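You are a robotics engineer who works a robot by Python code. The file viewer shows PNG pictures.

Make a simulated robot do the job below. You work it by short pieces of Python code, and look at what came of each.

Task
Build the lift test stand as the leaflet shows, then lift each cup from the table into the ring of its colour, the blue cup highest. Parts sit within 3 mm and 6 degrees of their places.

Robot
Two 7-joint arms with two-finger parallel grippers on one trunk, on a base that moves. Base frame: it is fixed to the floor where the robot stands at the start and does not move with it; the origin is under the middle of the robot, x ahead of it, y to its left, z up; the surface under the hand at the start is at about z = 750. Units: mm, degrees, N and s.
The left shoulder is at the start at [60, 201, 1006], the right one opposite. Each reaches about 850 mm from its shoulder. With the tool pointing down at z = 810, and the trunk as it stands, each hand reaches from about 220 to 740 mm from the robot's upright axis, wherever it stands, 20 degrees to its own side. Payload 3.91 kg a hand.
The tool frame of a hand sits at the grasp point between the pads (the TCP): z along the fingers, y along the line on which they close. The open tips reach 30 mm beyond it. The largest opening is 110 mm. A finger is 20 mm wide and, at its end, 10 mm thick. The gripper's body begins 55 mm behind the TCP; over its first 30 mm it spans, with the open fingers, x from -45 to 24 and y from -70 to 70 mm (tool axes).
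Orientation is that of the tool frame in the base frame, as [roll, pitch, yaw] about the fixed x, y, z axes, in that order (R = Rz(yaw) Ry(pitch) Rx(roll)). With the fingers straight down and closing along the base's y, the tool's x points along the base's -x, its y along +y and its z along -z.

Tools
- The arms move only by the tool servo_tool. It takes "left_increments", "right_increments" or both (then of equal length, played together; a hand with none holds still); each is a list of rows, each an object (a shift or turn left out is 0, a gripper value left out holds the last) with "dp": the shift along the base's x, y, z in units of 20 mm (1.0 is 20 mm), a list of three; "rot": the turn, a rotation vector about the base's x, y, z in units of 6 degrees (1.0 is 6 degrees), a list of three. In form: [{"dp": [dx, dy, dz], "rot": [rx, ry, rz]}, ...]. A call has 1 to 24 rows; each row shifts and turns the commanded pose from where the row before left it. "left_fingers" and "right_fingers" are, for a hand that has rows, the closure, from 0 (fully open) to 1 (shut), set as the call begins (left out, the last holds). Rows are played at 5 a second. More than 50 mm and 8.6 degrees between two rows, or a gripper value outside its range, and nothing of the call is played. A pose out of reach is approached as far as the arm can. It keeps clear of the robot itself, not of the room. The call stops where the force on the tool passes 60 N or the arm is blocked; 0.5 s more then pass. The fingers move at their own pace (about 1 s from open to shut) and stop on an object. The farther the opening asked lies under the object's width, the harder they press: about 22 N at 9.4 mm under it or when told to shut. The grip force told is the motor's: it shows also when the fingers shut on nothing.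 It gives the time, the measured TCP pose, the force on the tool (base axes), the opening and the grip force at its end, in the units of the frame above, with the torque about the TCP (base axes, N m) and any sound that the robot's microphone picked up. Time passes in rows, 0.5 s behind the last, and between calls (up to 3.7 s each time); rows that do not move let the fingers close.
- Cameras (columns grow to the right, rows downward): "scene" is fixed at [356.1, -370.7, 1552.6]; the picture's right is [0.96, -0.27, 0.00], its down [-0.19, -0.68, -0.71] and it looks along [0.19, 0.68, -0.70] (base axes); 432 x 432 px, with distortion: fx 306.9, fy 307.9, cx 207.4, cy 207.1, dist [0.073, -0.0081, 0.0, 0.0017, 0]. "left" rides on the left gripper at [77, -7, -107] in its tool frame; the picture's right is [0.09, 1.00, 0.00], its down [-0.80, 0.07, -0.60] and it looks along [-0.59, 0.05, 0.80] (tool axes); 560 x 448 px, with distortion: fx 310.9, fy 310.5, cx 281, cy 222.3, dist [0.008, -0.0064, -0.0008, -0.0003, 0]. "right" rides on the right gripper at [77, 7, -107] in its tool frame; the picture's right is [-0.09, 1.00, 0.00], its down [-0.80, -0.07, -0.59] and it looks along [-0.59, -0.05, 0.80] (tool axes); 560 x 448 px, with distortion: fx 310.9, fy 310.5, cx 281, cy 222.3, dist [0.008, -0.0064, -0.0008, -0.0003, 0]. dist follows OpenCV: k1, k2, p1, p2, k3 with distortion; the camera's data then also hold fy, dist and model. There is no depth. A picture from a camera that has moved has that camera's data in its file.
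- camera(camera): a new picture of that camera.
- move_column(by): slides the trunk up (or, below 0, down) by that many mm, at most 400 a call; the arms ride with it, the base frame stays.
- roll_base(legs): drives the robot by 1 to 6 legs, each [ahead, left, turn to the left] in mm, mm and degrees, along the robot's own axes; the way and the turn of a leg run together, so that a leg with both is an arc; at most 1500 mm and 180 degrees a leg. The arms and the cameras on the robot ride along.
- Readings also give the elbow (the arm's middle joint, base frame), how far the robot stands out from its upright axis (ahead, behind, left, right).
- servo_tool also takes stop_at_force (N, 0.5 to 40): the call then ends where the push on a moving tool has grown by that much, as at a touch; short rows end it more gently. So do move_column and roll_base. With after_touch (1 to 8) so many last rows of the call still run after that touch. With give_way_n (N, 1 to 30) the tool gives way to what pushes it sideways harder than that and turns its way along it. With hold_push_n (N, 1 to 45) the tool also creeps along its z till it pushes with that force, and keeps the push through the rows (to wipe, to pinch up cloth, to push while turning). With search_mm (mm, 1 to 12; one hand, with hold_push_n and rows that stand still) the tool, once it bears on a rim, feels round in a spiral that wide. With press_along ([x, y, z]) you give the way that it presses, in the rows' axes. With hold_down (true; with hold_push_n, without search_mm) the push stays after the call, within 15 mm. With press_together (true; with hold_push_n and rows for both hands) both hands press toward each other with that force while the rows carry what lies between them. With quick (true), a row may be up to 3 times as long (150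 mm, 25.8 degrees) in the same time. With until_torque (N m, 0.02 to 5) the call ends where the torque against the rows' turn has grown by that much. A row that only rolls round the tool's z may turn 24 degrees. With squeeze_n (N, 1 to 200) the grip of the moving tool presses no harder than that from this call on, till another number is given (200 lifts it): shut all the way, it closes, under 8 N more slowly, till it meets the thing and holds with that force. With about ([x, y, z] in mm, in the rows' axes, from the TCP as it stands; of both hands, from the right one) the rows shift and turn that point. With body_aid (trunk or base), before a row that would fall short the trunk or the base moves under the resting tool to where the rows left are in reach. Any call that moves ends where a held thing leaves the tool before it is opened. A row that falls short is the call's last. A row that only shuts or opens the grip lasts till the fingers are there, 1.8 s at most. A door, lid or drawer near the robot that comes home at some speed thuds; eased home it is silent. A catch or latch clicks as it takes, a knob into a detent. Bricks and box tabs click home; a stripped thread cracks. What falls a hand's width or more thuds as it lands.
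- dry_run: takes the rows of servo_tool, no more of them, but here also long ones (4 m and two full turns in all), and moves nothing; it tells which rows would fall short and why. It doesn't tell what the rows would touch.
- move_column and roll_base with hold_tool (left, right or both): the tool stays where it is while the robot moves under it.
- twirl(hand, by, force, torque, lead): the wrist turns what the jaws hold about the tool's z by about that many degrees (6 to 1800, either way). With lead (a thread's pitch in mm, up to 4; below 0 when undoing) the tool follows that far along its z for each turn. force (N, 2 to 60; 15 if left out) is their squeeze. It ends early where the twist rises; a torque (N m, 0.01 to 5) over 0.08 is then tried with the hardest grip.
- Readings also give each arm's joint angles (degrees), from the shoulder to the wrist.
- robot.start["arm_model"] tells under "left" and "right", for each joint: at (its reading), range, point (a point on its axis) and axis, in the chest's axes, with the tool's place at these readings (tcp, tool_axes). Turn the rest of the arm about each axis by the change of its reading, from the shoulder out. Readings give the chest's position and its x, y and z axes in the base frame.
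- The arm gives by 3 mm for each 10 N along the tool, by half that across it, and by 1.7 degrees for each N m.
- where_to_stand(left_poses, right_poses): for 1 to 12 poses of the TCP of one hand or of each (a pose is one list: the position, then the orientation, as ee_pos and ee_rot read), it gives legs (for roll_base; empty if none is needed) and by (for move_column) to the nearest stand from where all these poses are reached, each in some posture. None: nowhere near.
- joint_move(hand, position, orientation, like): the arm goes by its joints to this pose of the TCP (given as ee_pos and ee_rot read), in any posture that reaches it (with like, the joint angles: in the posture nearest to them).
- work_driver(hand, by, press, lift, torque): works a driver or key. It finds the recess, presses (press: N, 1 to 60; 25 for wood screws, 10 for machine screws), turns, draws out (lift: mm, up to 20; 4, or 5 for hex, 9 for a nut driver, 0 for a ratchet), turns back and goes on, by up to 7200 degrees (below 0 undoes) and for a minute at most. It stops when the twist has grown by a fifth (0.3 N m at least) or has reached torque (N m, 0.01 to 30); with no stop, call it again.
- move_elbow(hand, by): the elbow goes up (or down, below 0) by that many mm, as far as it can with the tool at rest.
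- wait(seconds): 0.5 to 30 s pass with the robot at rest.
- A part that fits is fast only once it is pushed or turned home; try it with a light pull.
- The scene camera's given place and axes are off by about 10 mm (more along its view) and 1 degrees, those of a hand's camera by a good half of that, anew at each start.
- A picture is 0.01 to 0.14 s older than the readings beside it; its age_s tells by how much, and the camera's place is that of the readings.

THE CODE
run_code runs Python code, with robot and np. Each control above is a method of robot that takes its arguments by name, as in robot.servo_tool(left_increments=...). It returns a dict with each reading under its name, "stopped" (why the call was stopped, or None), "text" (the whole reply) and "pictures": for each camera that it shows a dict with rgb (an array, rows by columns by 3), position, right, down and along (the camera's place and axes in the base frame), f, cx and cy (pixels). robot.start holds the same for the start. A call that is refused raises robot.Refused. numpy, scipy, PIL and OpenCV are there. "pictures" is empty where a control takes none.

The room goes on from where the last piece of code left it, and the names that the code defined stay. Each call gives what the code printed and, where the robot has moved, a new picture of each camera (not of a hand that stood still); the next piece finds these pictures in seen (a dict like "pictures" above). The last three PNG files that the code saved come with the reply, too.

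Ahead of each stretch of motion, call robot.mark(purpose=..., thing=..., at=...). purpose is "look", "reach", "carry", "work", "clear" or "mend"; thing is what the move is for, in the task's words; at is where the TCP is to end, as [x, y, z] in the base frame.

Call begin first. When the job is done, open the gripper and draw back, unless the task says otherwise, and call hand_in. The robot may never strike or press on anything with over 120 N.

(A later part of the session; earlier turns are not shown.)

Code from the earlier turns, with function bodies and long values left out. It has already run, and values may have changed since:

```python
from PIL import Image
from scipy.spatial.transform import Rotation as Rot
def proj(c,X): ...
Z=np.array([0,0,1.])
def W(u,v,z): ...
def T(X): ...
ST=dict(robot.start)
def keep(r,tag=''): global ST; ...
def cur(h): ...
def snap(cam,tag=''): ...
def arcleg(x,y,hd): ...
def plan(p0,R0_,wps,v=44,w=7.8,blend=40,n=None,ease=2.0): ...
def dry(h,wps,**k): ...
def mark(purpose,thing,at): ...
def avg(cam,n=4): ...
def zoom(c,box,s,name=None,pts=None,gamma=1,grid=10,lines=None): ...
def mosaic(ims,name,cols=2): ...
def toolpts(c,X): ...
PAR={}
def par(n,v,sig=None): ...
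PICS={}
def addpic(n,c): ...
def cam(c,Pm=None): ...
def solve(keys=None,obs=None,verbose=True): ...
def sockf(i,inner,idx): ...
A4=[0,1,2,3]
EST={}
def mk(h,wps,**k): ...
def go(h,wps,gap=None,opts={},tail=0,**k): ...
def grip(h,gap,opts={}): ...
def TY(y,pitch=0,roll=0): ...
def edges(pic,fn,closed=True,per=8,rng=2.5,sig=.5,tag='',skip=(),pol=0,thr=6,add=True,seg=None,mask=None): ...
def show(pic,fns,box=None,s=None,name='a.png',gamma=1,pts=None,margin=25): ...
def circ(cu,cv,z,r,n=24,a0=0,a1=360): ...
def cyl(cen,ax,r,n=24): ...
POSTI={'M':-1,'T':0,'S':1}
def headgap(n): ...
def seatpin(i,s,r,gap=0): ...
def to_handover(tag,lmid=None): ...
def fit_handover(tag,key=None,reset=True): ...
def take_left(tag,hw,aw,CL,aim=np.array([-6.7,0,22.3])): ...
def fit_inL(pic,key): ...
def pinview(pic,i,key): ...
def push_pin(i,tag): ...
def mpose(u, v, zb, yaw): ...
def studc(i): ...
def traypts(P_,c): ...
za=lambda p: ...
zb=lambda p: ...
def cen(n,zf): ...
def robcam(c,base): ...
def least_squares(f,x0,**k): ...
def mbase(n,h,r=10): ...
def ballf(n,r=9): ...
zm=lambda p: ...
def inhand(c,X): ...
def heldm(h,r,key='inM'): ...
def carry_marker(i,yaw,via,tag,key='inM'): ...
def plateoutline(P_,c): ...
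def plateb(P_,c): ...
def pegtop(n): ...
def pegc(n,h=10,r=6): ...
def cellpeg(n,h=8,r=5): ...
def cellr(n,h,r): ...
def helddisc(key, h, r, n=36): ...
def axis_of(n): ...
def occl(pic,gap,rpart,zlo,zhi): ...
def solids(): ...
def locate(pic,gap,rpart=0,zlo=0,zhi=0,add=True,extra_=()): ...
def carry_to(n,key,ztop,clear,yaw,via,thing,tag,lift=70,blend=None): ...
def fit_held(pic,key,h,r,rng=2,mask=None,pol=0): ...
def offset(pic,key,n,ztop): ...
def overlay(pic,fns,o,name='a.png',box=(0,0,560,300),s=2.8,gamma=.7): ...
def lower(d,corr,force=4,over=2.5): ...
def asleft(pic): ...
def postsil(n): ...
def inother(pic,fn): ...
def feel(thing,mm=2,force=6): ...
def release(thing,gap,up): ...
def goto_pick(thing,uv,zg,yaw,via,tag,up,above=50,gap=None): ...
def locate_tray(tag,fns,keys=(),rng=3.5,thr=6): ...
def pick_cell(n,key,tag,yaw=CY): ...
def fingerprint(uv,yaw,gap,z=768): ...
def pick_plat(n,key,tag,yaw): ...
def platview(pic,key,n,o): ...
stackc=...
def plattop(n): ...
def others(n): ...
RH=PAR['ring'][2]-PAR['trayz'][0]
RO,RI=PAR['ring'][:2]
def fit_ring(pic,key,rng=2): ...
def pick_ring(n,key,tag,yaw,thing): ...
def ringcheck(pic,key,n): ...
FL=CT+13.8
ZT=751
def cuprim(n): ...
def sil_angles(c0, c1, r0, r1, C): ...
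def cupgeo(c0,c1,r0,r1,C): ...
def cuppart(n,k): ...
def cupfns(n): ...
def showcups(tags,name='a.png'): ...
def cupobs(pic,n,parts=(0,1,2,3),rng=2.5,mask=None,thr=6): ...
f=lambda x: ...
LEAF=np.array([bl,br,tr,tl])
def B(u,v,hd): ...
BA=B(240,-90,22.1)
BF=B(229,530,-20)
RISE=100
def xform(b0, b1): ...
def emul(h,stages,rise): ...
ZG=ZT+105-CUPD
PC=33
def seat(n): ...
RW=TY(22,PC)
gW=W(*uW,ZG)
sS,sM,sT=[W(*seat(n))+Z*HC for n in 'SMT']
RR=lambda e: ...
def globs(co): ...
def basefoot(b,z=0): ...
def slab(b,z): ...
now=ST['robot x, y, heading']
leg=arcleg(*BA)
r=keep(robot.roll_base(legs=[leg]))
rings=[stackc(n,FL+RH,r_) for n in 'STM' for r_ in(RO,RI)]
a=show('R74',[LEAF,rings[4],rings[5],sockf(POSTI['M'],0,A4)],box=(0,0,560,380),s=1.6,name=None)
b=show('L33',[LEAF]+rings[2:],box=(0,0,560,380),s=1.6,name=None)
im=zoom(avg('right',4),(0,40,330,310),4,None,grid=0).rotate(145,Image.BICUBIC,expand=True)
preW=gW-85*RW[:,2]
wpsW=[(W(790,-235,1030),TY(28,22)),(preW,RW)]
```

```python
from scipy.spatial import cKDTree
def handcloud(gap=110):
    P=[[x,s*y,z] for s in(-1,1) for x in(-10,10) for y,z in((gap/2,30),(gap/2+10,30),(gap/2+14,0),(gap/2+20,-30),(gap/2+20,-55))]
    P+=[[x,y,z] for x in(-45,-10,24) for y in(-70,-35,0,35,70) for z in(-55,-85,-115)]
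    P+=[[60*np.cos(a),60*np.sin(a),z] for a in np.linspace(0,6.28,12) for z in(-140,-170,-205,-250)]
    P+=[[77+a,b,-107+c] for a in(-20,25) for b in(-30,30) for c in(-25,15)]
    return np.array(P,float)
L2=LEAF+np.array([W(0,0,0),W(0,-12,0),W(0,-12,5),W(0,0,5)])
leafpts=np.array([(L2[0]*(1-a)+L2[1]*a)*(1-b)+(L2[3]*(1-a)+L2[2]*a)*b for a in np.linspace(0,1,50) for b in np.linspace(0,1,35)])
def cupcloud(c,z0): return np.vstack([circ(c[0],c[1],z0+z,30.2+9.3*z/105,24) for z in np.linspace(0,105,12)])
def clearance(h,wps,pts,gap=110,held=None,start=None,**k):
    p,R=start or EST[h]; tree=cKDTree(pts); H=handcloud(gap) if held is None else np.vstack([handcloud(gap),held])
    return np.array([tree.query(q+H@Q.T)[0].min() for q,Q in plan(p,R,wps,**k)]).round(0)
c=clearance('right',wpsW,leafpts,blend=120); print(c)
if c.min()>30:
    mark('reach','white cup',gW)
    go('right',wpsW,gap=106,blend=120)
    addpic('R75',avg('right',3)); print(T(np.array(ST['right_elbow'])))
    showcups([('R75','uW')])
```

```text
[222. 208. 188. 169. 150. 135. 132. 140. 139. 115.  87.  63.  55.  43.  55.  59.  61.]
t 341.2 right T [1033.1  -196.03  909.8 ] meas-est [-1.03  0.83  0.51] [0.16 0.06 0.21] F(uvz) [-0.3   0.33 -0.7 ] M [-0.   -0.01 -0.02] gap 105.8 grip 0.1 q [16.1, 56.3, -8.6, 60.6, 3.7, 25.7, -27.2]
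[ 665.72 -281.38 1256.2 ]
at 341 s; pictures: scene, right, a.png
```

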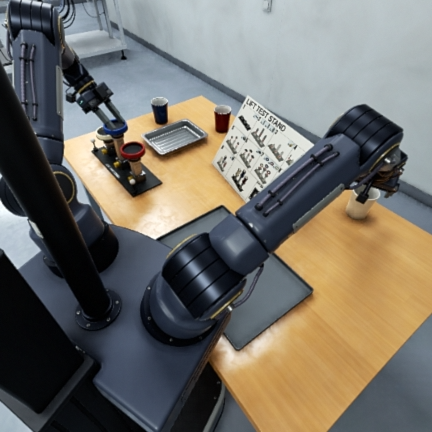

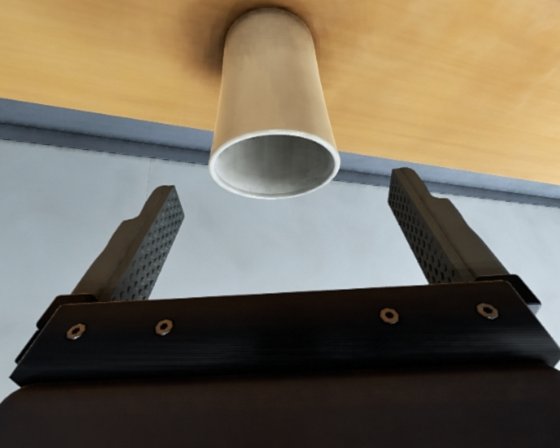

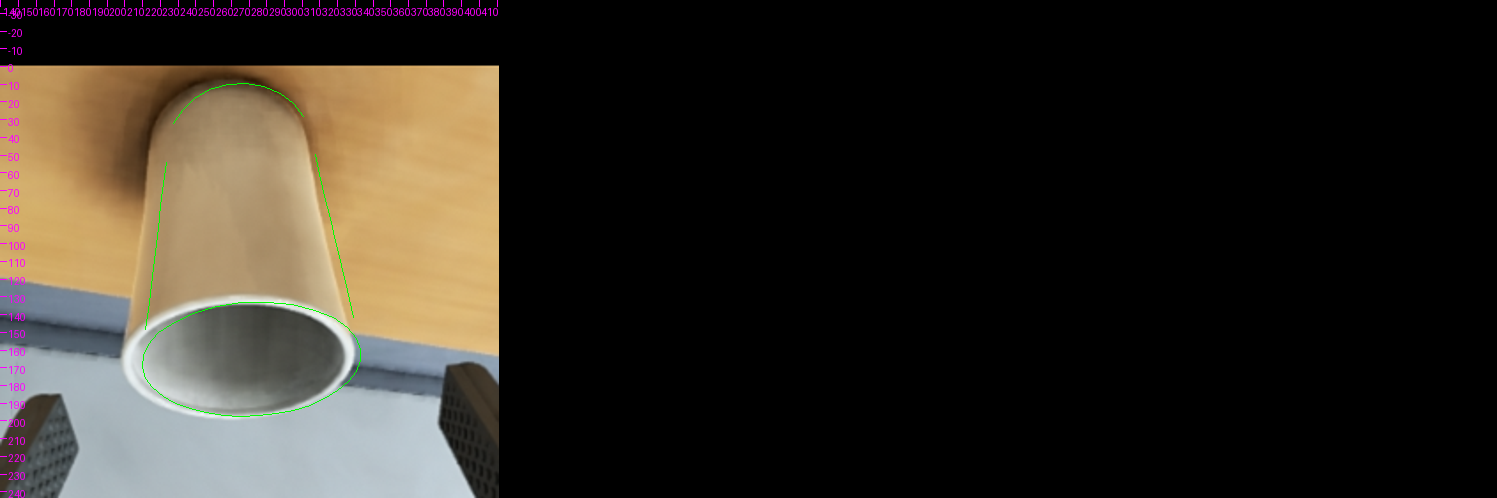

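```python
PAR['cupB']=PAR['cup'].copy(); par('cup',[105.1,39.3,30.4],np.array([1,1,1])); par('lip',[.5],.7)
PAR['uW']=PAR['uW']+W(0,0,0)[:2]+[-1.5,-5.5]
for it in range(4):
    o=cupobs('R75','uW',rng=4 if it<2 else 2,thr=4)
    solve(['cup','lip','uW'],o,verbose=it==3)
def showcup(pic,fns,o=None,name='a.png',box=(150,0,410,260),s=4.5,gamma=1):
    C=cam(PICS[pic]); L=[proj(C,f(PAR,C)) for f in fns]; L=[np.vstack([l,l[:1]]) if len(l)>=24 else l for l in L]
    return zoom(PICS[pic],box,s,name,lines=L,pts=None if o is None else np.vstack([a['uv'] for a in o]),gamma=gamma)
showcup('R75',cupfns('uW'),o,box=(170,0,380,210),s=5.5);
```

```text
cup [105.64  40.13  31.42] +- [0.26 0.16 0.27]
lip [0.75] +- [0.22]
uW [1076.   -184.59] +- [0.34 0.13]
rms [('R75', 'uW1', 1.3), ('R75', 'uW3', 1.0)]
at 341 s; pictures: a.png
```

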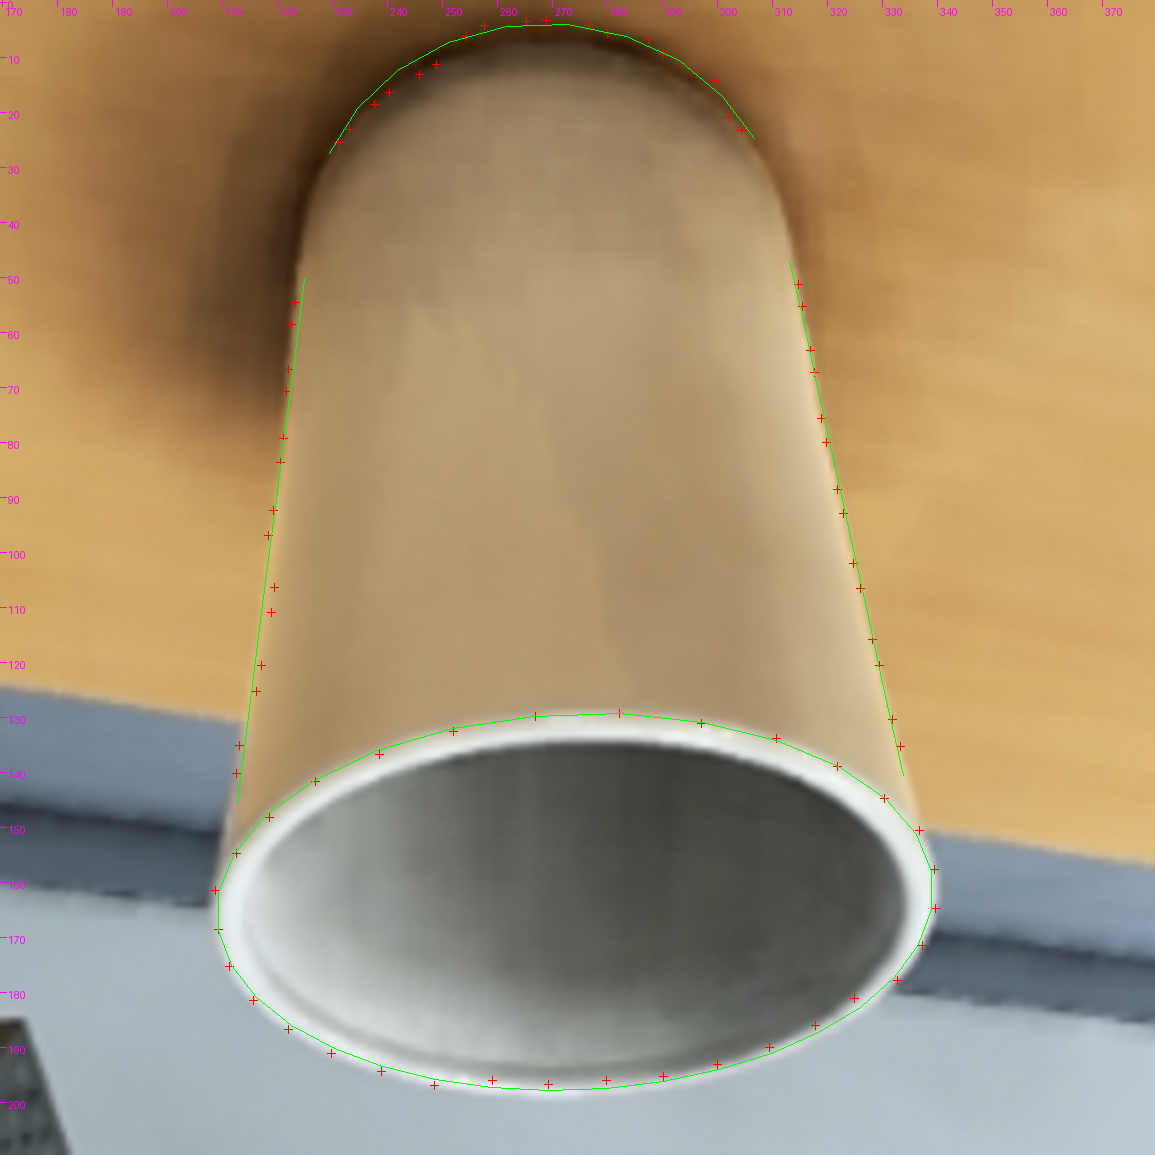

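```python
par('cup',[105.1,40,31.4],np.array([.4,1,1])); par('lip',[0.],.3)
for it in range(2):
    o=cupobs('R75','uW',(0,2,3),rng=2,thr=4); solve(['cup','lip','uW'],o,verbose=it==1)
gW=W(*PAR['uW'],ZG); C=cam(PICS['R75']); print('true-est',T(C['p']-EST['right'][0]))
mark('reach','white cup',gW)
go('right',[(gW-55*RW[:,2],RW),(gW,RW)],v=25,blend=15)
addpic('R76',avg('right',3))
showcup('R76',cupfns('uW'),box=(130,0,430,300),s=4);
```

```text
cup [105.15  40.25  31.83] +- [0.39 0.22 0.27]
lip [0.69] +- [0.22]
uW [1076.79 -184.41] +- [0.67 0.23]
rms [('R75', 'uW3', 1.0)]
true-est [-0.46  0.59  0.83]
t 343.1 right T [1076.   -185.19  838.9 ] meas-est [-0.79 -0.79  0.9 ] [0.16 0.06 0.21] F(uvz) [ 0.81  0.44 -0.3 ] M [ 0.01 -0.    0.03] gap 105.8 grip 0.0 q [19.0, 72.8, -7.6, 39.4, 3.9, 30.2, -27.5]
at 343 s; pictures: scene, right, a.png
```

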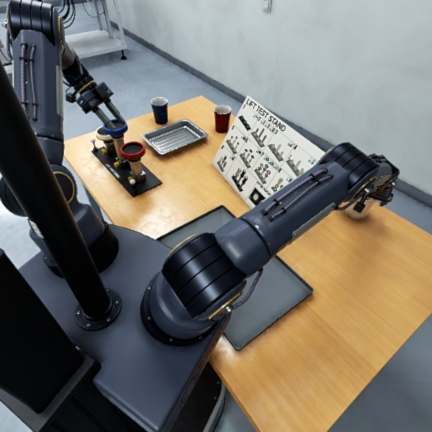

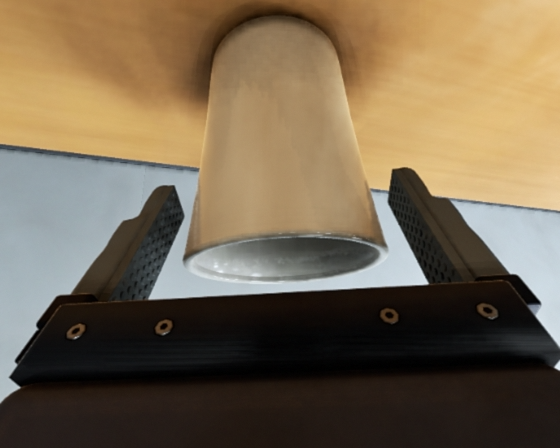

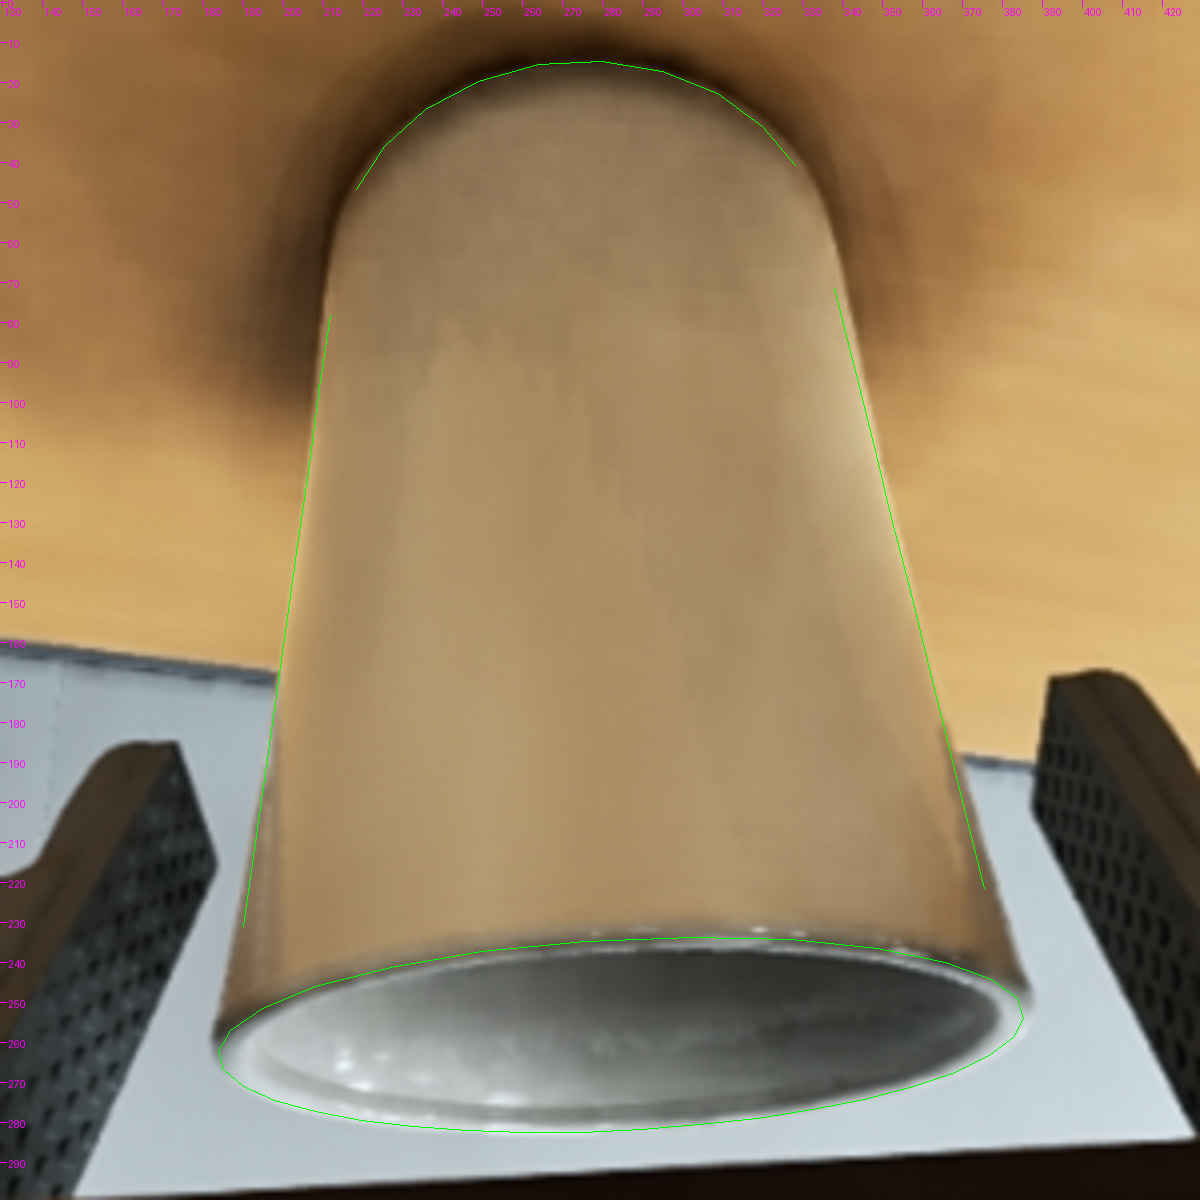

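```python
r=grip('right',0,{'squeeze_n':14}); print(r['text'][:200])
addpic('R77',avg('right',3))
showcup('R77',cupfns('uW'),box=(130,0,430,300),s=4);
```

```text
t 344.9 right T [1075.52 -185.33  838.4 ] meas-est [-1.07 -0.73  0.17] [-0.16 -0.39  0.08] F(uvz) [1.08 0.02 0.8 ] M [-0.11 -0.01  0.03] gap 80.0 grip 12.6 q [18.9, 72.6, -7.8, 40.2, 3.7, 29.2, -27.5]
time_s: 344.9
left_ee_pos: [319.5, 617.1, 1018.0]
left_ee_rot: [-178.8, 39.0, 141.6]
left_force: [0.2, -0.2, -0.3]
left_mean force: [0.1, -0.13, -0.01]
left_moment: [-0.03, 0.02, 0.0]
left_finger_gap:
at 345 s; pictures: scene, right, a.png
```

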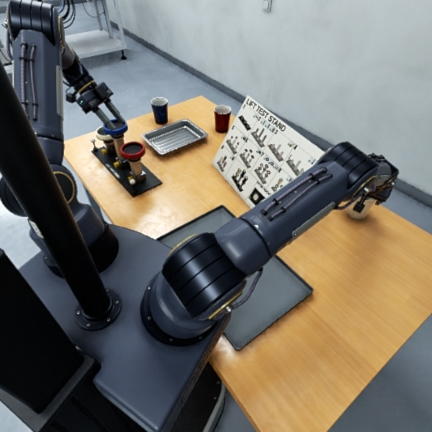

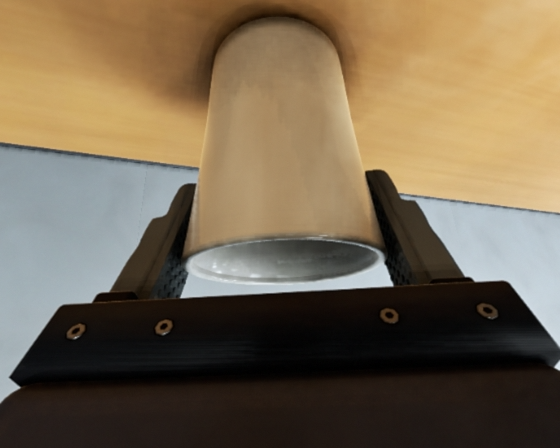

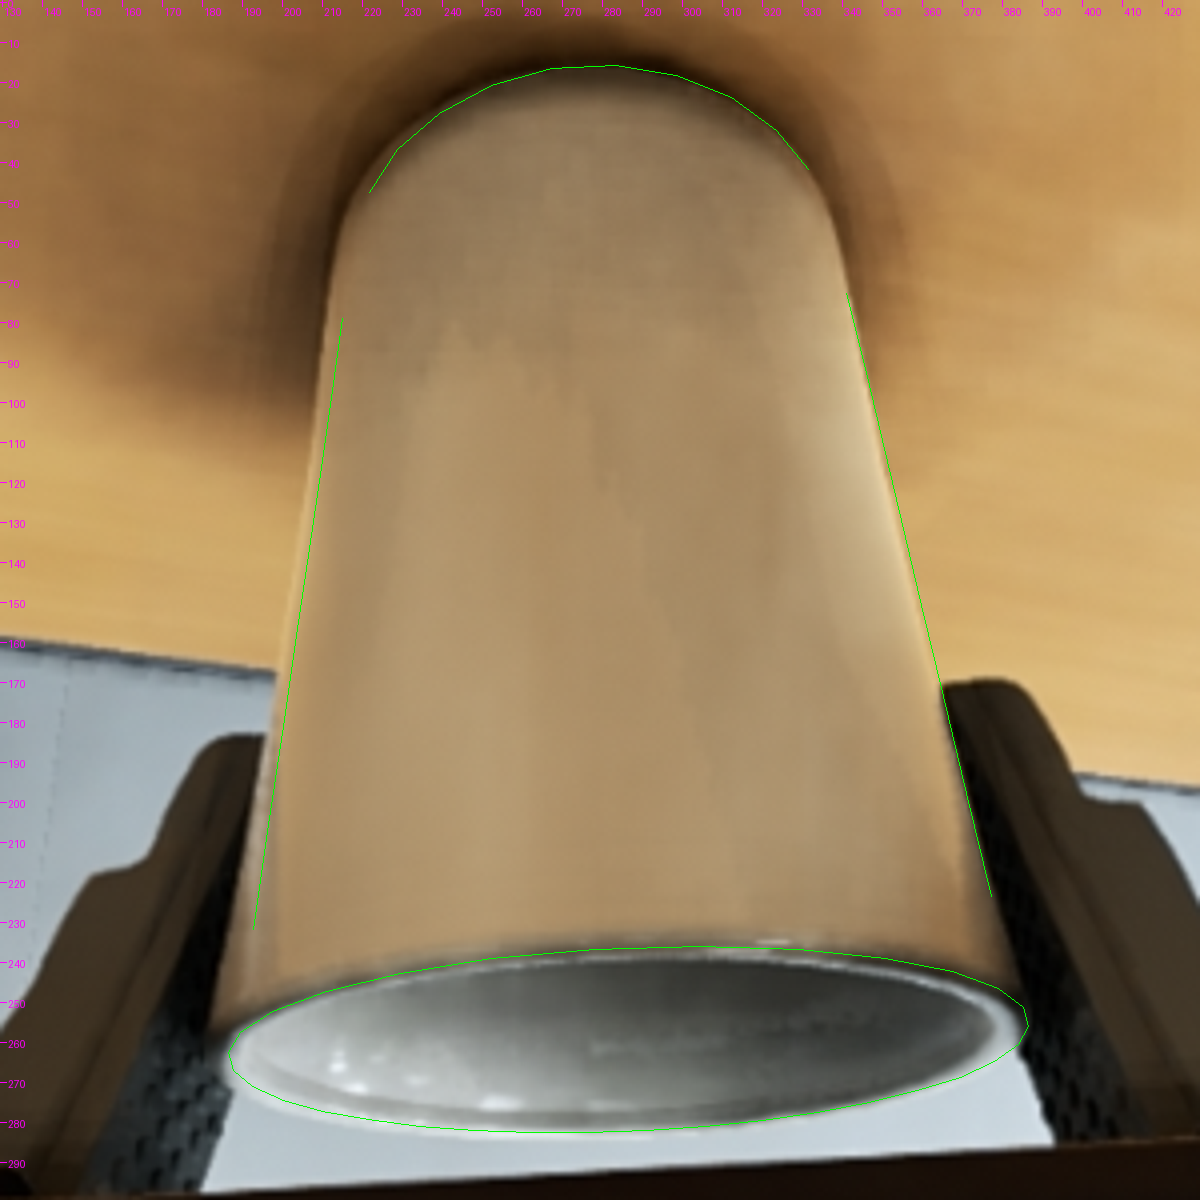

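```python
def heldaxis(k): return Rot.from_euler('yx',[k[3],k[4]],degrees=True).apply([0,0,-1.])   # up axis of the cup in the tool frame
def heldfoot(key,P=None): P=P or PAR; k=P[key]; return k[:3]-heldaxis(k)*P['cup'][0]
def heldfns(key):
    def rim(P,C): k=P[key]; return toolpts(C,cyl(k[:3],heldaxis(k),P['cup'][1],32))
    def part(j):
        def f(P,C):
            c0,c1=toolpts(C,[heldfoot(key,P),P[key][:3]]); return cupgeo(c0,c1,P['cup'][2],P['cup'][1]-P['lip'][0],C)[j]
        return f
    return [rim]+[part(j) for j in range(3)]
def heldobs(pic,key,parts=(0,1,2,3),rng=2.5,thr=4):
    o=[edges(pic,heldfns(key)[k],closed=(k==0),per=1 if k==0 else 2,rng=rng,add=False,thr=thr,tag=key+str(k),mask=(lambda q:q[1]<280)) for k in parts]
    return [a for a in o if len(a['uv'])]
def initheld(pic,n,key):
    C=cam(PICS[pic]); c=inhand(PICS[pic],W(*PAR[n],ZT+PAR['cup'][0])); up=C['R'].T@Z
    par(key,[c[0],0,c[2],np.degrees(np.arctan2(-up[0],-up[2])),np.degrees(np.arcsin(up[1]))],np.array([1.5,.4,1.,.6,.6]))
    print(PAR[key],heldaxis(PAR[key]),up)
initheld('R77','uW','hW')
par('cup',[105.1,40.3,31.9],np.array([.3,.5,.7])); par('lip',[-0.2],.4)
for it in range(3):
    o=heldobs('R77','hW',(0,2,3),rng=3 if it==0 else 2); solve(['hW','cup','lip'],o,verbose=it==2)
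print(heldfoot('hW'), T(toolpts(cam(PICS['R77']),[heldfoot('hW')])))
showcup('R77',heldfns('hW'),o,box=(130,0,430,300),s=3.5,name='b.png')
H0=PAR['hW'].copy()
p0,R0_=EST['right']
carryA=xform(BF,ST['robot x, y, heading'])(W(520,330,1075),TY(35,PC))
wps=[(p0+W(-8,-6,60),RW),(W(800,-245,1030),TY(35,PC)),carryA]
held=np.vstack([cyl(heldfoot('hW')+heldaxis(H0)*z,heldaxis(H0),32+z*.08) for z in(0,50,105)])
print(clearance('right',wps,leafpts,80,held,blend=[45,120])); dry('right',wps,blend=[45,120],v=38)
```

```text
[-11.14   0.   -13.69  33.23  -0.32] [-0.55 -0.   -0.84] [-0.55 -0.01 -0.84]
hW [-11.51  -0.19 -13.85  34.    -0.4 ] +- [0.62 0.09 0.64 0.18 0.11]
cup [105.1   40.16  32.06] +- [0.3  0.29 0.32]
lip [-0.39] +- [0.17]
rms []
[47.27  0.42 73.28] [[1076.06 -185.76  751.4 ]]
[ 77.  79.  65.  59.  49.  66.  79.  99. 115. 126. 138. 154. 174. 200. 230. 255. 263.]
19 rows
every row is in reach
at 345 s; pictures: scene, b.png
```

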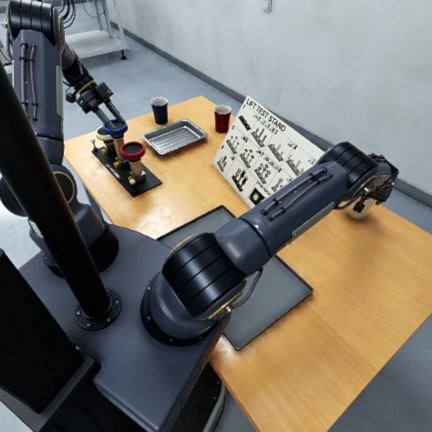

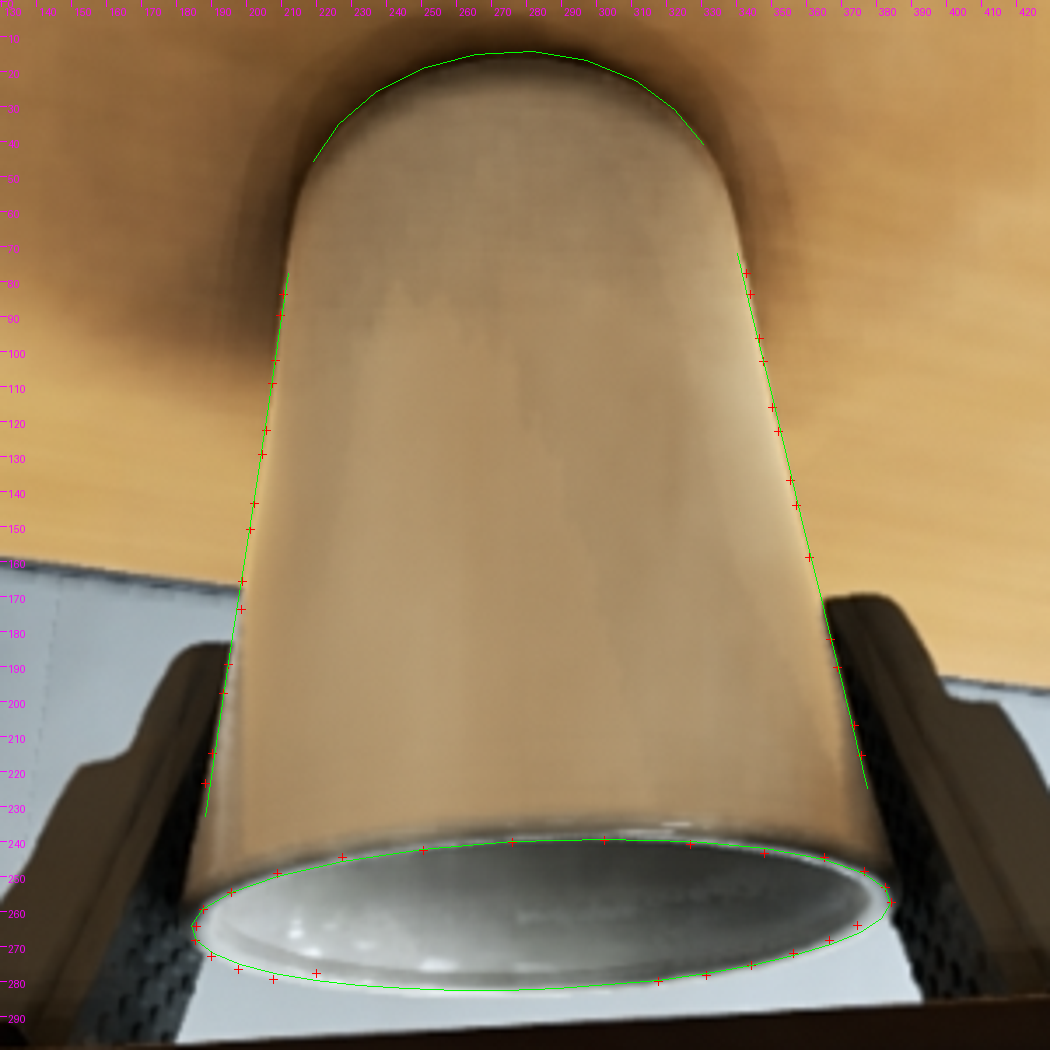

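```python
mark('carry','white cup',sS)
go('right',wps,blend=[45,120],v=38)
addpic('R78',avg('right',3)); addpic('L34',snap('left')); print(T(np.array(ST['right_elbow'])))
showcup('R78',heldfns('hW'),box=(130,0,430,300),s=3.5);
```

```text
t 349.1 right T [ 585.14  -42.26 1076.2 ] meas-est [-0.23 -0.34  1.2 ] [0.08 0.33 0.12] F(uvz) [-0.78  0.19 -1.7 ] M [-0.03  0.01 -0.01] gap 79.9 grip 12.8 q [11.2, -0.7, 28.6, 132.9, 5.0, 28.1, -44.9]
[ 405.83 -362.02 1425.8 ]
at 349 s; pictures: scene, right, a.png
```

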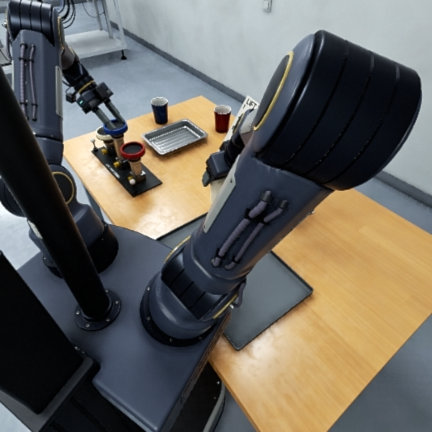

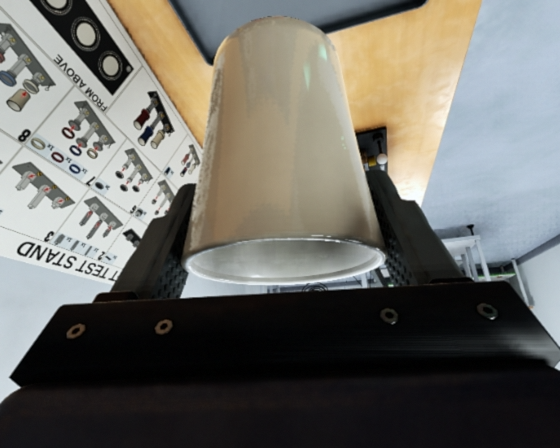

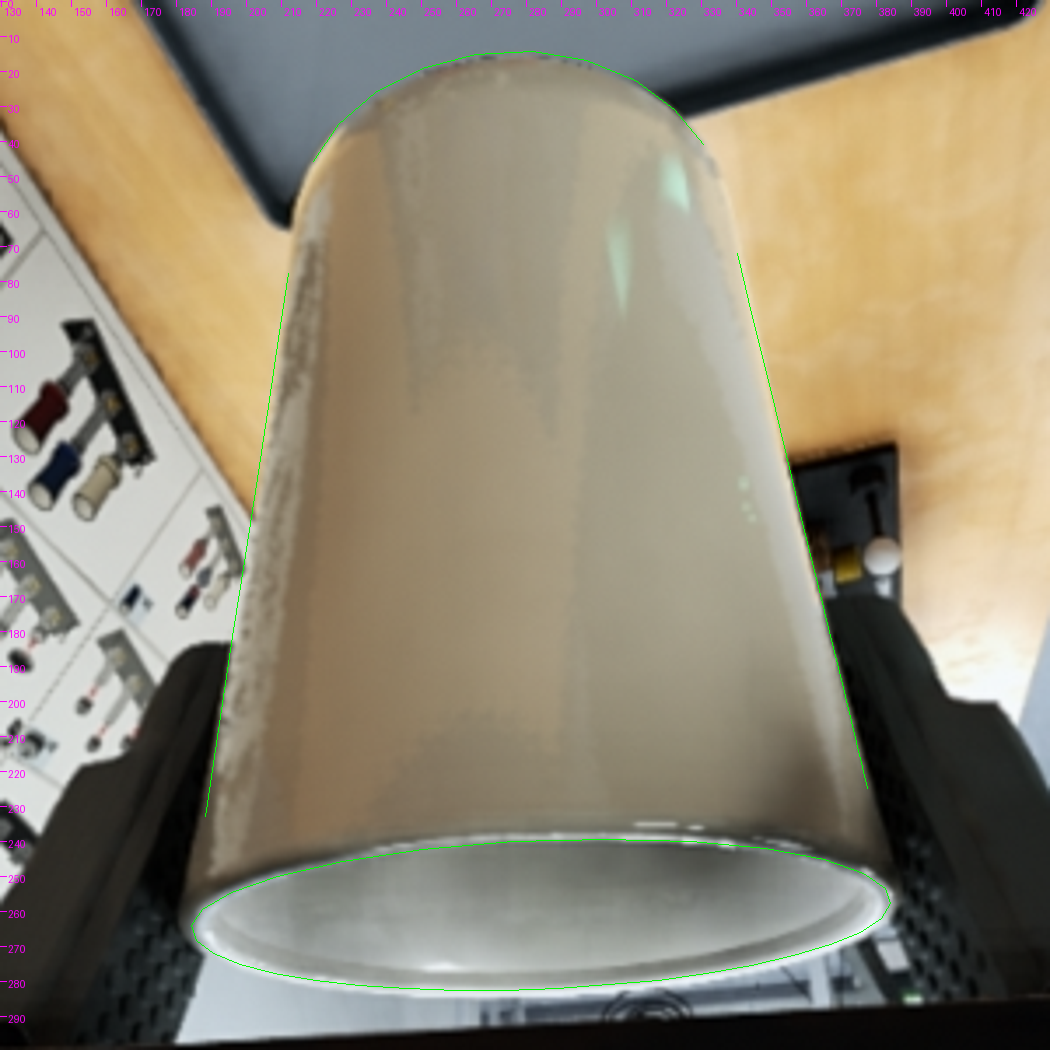

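```python
now=ST['robot x, y, heading']; leg=arcleg(*BF); print(leg)
def arcpose(b,leg,s):
    t=np.radians(leg[2])*s; d=np.array(leg[:2])*s*np.sinc(t/2/np.pi); a=np.radians(b[2])+t/2
    d=np.array([[np.cos(a),-np.sin(a)],[np.sin(a),np.cos(a)]])@d; return (b[0]+d[0],b[1]+d[1],b[2]+leg[2]*s)
def standcloud(): 
    P=[circ(*axis_of(n)[:2],axis_of(n)[2]+z,43.5,24) for n in 'STM' for z in(0,20,FL,FL+RH)]
    P+=[circ(u,v,z,8,8) for u,v in((503.7,371),(495.3,711)) for z in(790,824)]
    return np.vstack(P)
room=np.vstack([standcloud(),leafpts,cupcloud(PAR['uB'],ZT),cupcloud(PAR['uR'],ZT)]); tree=cKDTree(room)
mins=[]
for s_ in np.linspace(0,1,21):
    b=arcpose(now,leg,s_); f_=xform(now,b); pl,Rl=f_(*cur('left')); pr,Rr=f_(*cur('right'))
    sl=slab(b,850); sl=np.vstack([sl[i]+(sl[i+1]-sl[i])*t for i in range(4) for t in np.linspace(0,1,8)])
    mins.append([tree.query(pl+handcloud(40)@Rl.T)[0].min(),tree.query(pr+np.vstack([handcloud(80),held])@Rr.T)[0].min(),tree.query(sl)[0].min(),np.linalg.norm(basefoot(b)[:,:2]-W(430,850,0)[:2],axis=1).min()])
mins=np.array(mins); print(mins.min(0), b, BF)
if mins.min()>35:
    mark('carry','white cup',sS)
    r=keep(robot.roll_base(legs=[leg])); print(r['stopped'],ST['robot x, y, heading'],ST['right_finger_gap'],ST['trunk travel left (down, up)'])
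    for h in('left','right'): EST[h]=cur(h); print(h,T(cur(h)[0]))
    addpic('R79',avg('right',3)); addpic('L35',avg('left',3))
    a=show('R79',rings,box=(0,0,560,330),s=1.6,name=None); b=show('L35',rings,box=(0,0,560,330),s=1.6,name=None); mosaic([a,b],'a.png')
```

```text
[5.080514187795177, 632.7702653292577, -42.099999999999994]
[ 38.81  84.09  68.2  121.94] (np.float64(26.875015857033333), np.float64(576.7310755652796), np.float64(0.7000000000000028)) (np.float64(26.875015857033333), np.float64(576.7310755652796), 0.6999999999999993)
None [27.8, 576.6, 0.4] 79.9 [-549.0, 41.0]
left [ 811.48  749.12 1018.6 ]
right [ 520.03  328.06 1075.1 ]
at 353 s; pictures: scene, right, left, a.png
```

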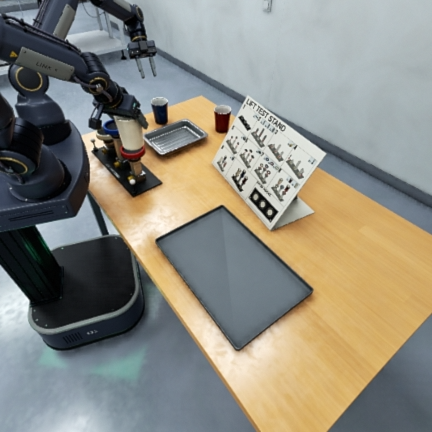

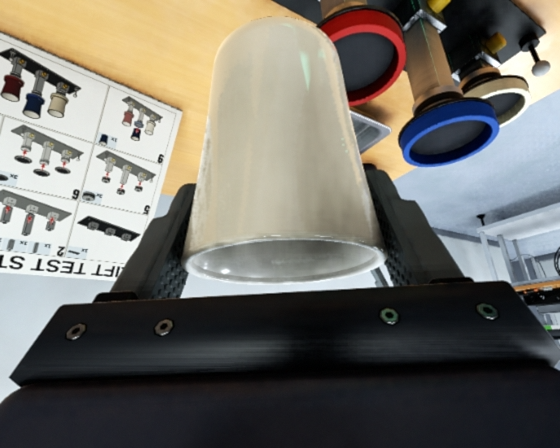

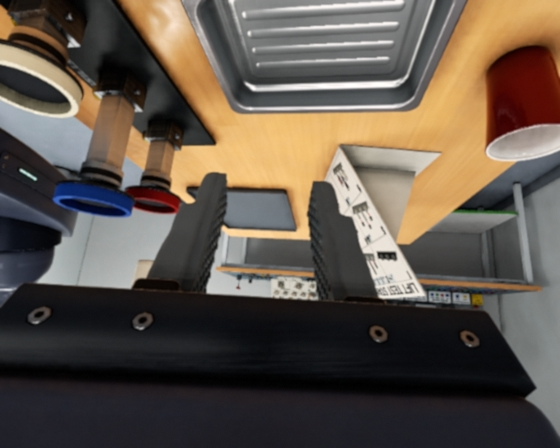

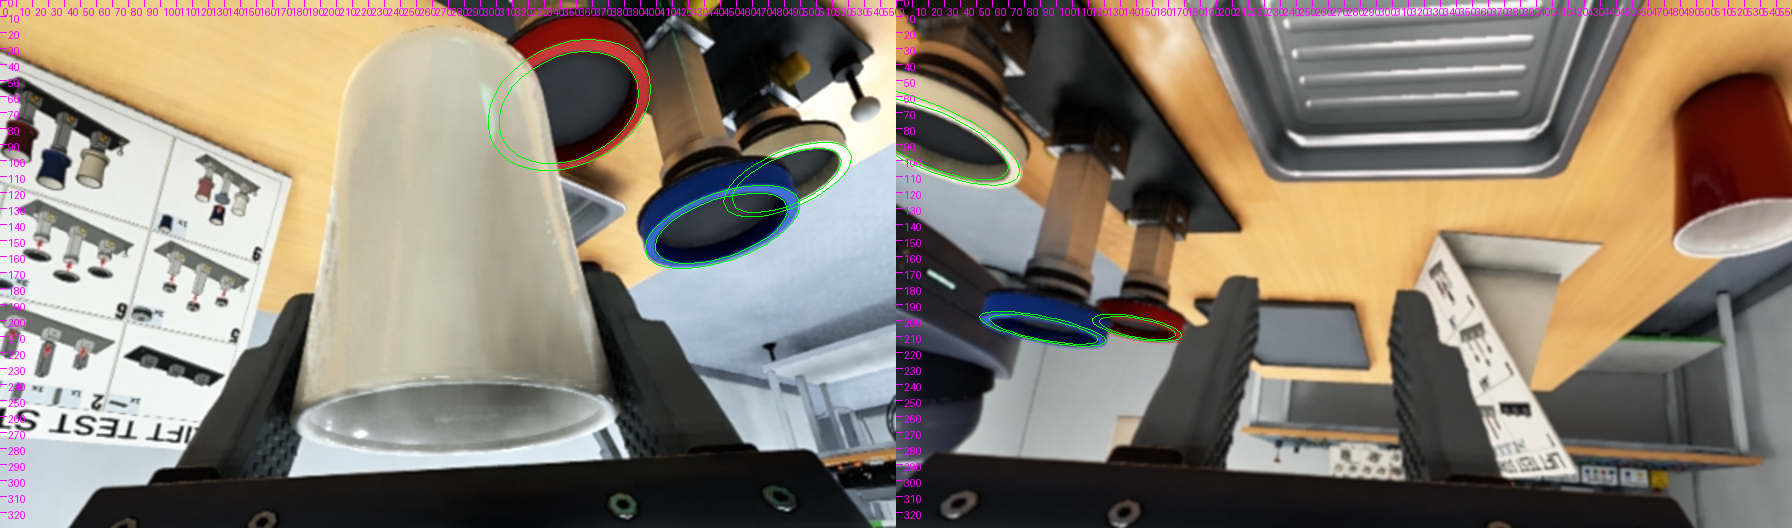

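```python
def densehand(gap):
    P=[[x,s*(gap/2+t),z] for s in(-1,1) for x in(-10,0,10) for z in np.arange(-55,31,5.) for t in (0,np.interp(z,[-55,-30,0,30],[24,22,16,10]))]
    P+=[[x,y,z] for x in np.linspace(-45,26,8) for y in np.linspace(-70,70,15) for z in(-55,-70,-85,-115)]
    P+=[[77+a,b,-107+c] for a in(-50,-20,0,25) for b in(-35,-15,0,15,35) for c in(-25,0,18)]
    return np.array(P,float)
def disc(n,z): a=axis_of(n); return np.vstack([circ(a[0],a[1],a[2]+z,r_,48) for r_ in(10,25,36,43.5)])
others_S=np.vstack([disc(n,z) for n in 'TM' for z in(FL-8,FL,FL+8,FL+RH)])
PAR['hW']=np.array([-11.3,-0.15,-13.8,33.4,-0.35])
def placepose(key,n,yaw,up,pitch=None):
    k=PAR[key]; R=TY(yaw,k[3] if pitch is None else pitch)
    a=R@heldaxis(k); ax=np.cross(a,Z); R=Rot.from_rotvec(ax).as_matrix()@R
    return W(*seat(n))+Z*up-R@heldfoot(key),R
for y in(10,20,30,40,50,60):
    p,R=placepose('hW','S',y,0); print(y,T(p),cKDTree(others_S).query(p+densehand(93)@R.T)[0].min().round(1), np.linalg.norm(p-205*R[:,2]-W(217,321,1104)).round())
YS=40
pp,RS=placepose('hW','S',YS,19)
wps=[(W(527,575,1075),RS),(pp+Z*98+W(-2,-6,0),RS),(pp,RS)]
print(clearance('right',wps,others_S,80,held,blend=[40,40],v=36)); dry('right',wps,blend=[40,40],v=36)
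```

```text
10 [543.37 656.49 945.58] 5.7 383.0
20 [543.44 656.17 945.58] 5.9 370.0
30 [543.57 655.88 945.58] 8.7 361.0
40 [543.74 655.61 945.58] 15.2 356.0
50 [543.96 655.38 945.58] 23.4 355.0
60 [544.22 655.19 945.58] 15.2 359.0
[81. 79. 79. 54. 39. 39. 38. 38. 34. 30. 35. 36. 33. 30.]
14 rows
every row is in reach
at 353 s; pictures: scene
```

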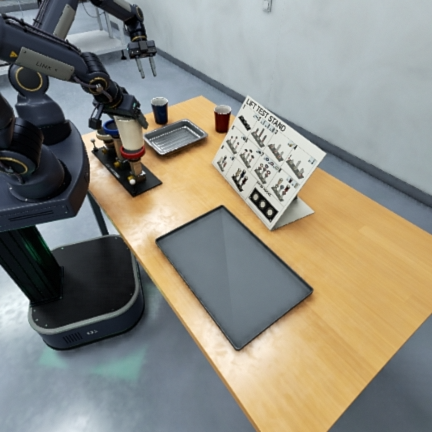

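```python
YS=50
pp,RS=placepose('hW','S',YS,19)
wps=[(W(530,585,1075),RS),(pp+Z*98+W(-2,-4,0),RS),(pp,RS)]
c=clearance('right',wps,others_S,80,held,blend=[40,40],v=36); print(c)
r=robot.dry_run(right_increments=mk('right',wps,blend=[40,40],v=36)); print(r['text'])
if c.min()>22 and 'every row' in r['text']:
    mark('carry','white cup',pp-Z*19)
    go('right',wps,blend=[40,40],v=36)
    addpic('R80',avg('right',3)); addpic('L36',avg('left',3))
    showcup('R80',heldfns('hW')+rings[:4],box=(60,0,460,300),s=3.2,gamma=.8)
    CR=cam(PICS['R80'])
    def worldcup(key,Cw): 
        c0,c1=toolpts(Cw,[heldfoot(key),PAR[key][:3]])
        return [lambda P,C:cyl(c1,c1-c0,P['cup'][1],32)]+[(lambda P,C,j=j:cupgeo(c0,c1,P['cup'][2],P['cup'][1]-P['lip'][0],C)[j]) for j in range(3)]
    showcup('L36',worldcup('hW',CR)+rings[:4],box=(-20,30,180,260),s=4.5,name='b.png',gamma=.8)
```

```text
[81. 79. 79. 54. 39. 38. 39. 38. 35. 32. 36. 36. 35. 35.]
every row is in reach
t 356.4 right T [542.88 655.31 963.4 ] meas-est [-1.08 -0.07 -1.18] [-0.1   0.03 -0.12] F(uvz) [-0.12  0.26 -2.8 ] M [0.01 0.02 0.03] gap 79.9 grip 13.1 q [-68.1, 49.8, -4.6, 113.7, -53.3, 2.4, 46.4]
at 356 s; pictures: scene, right, a.png, b.png
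```

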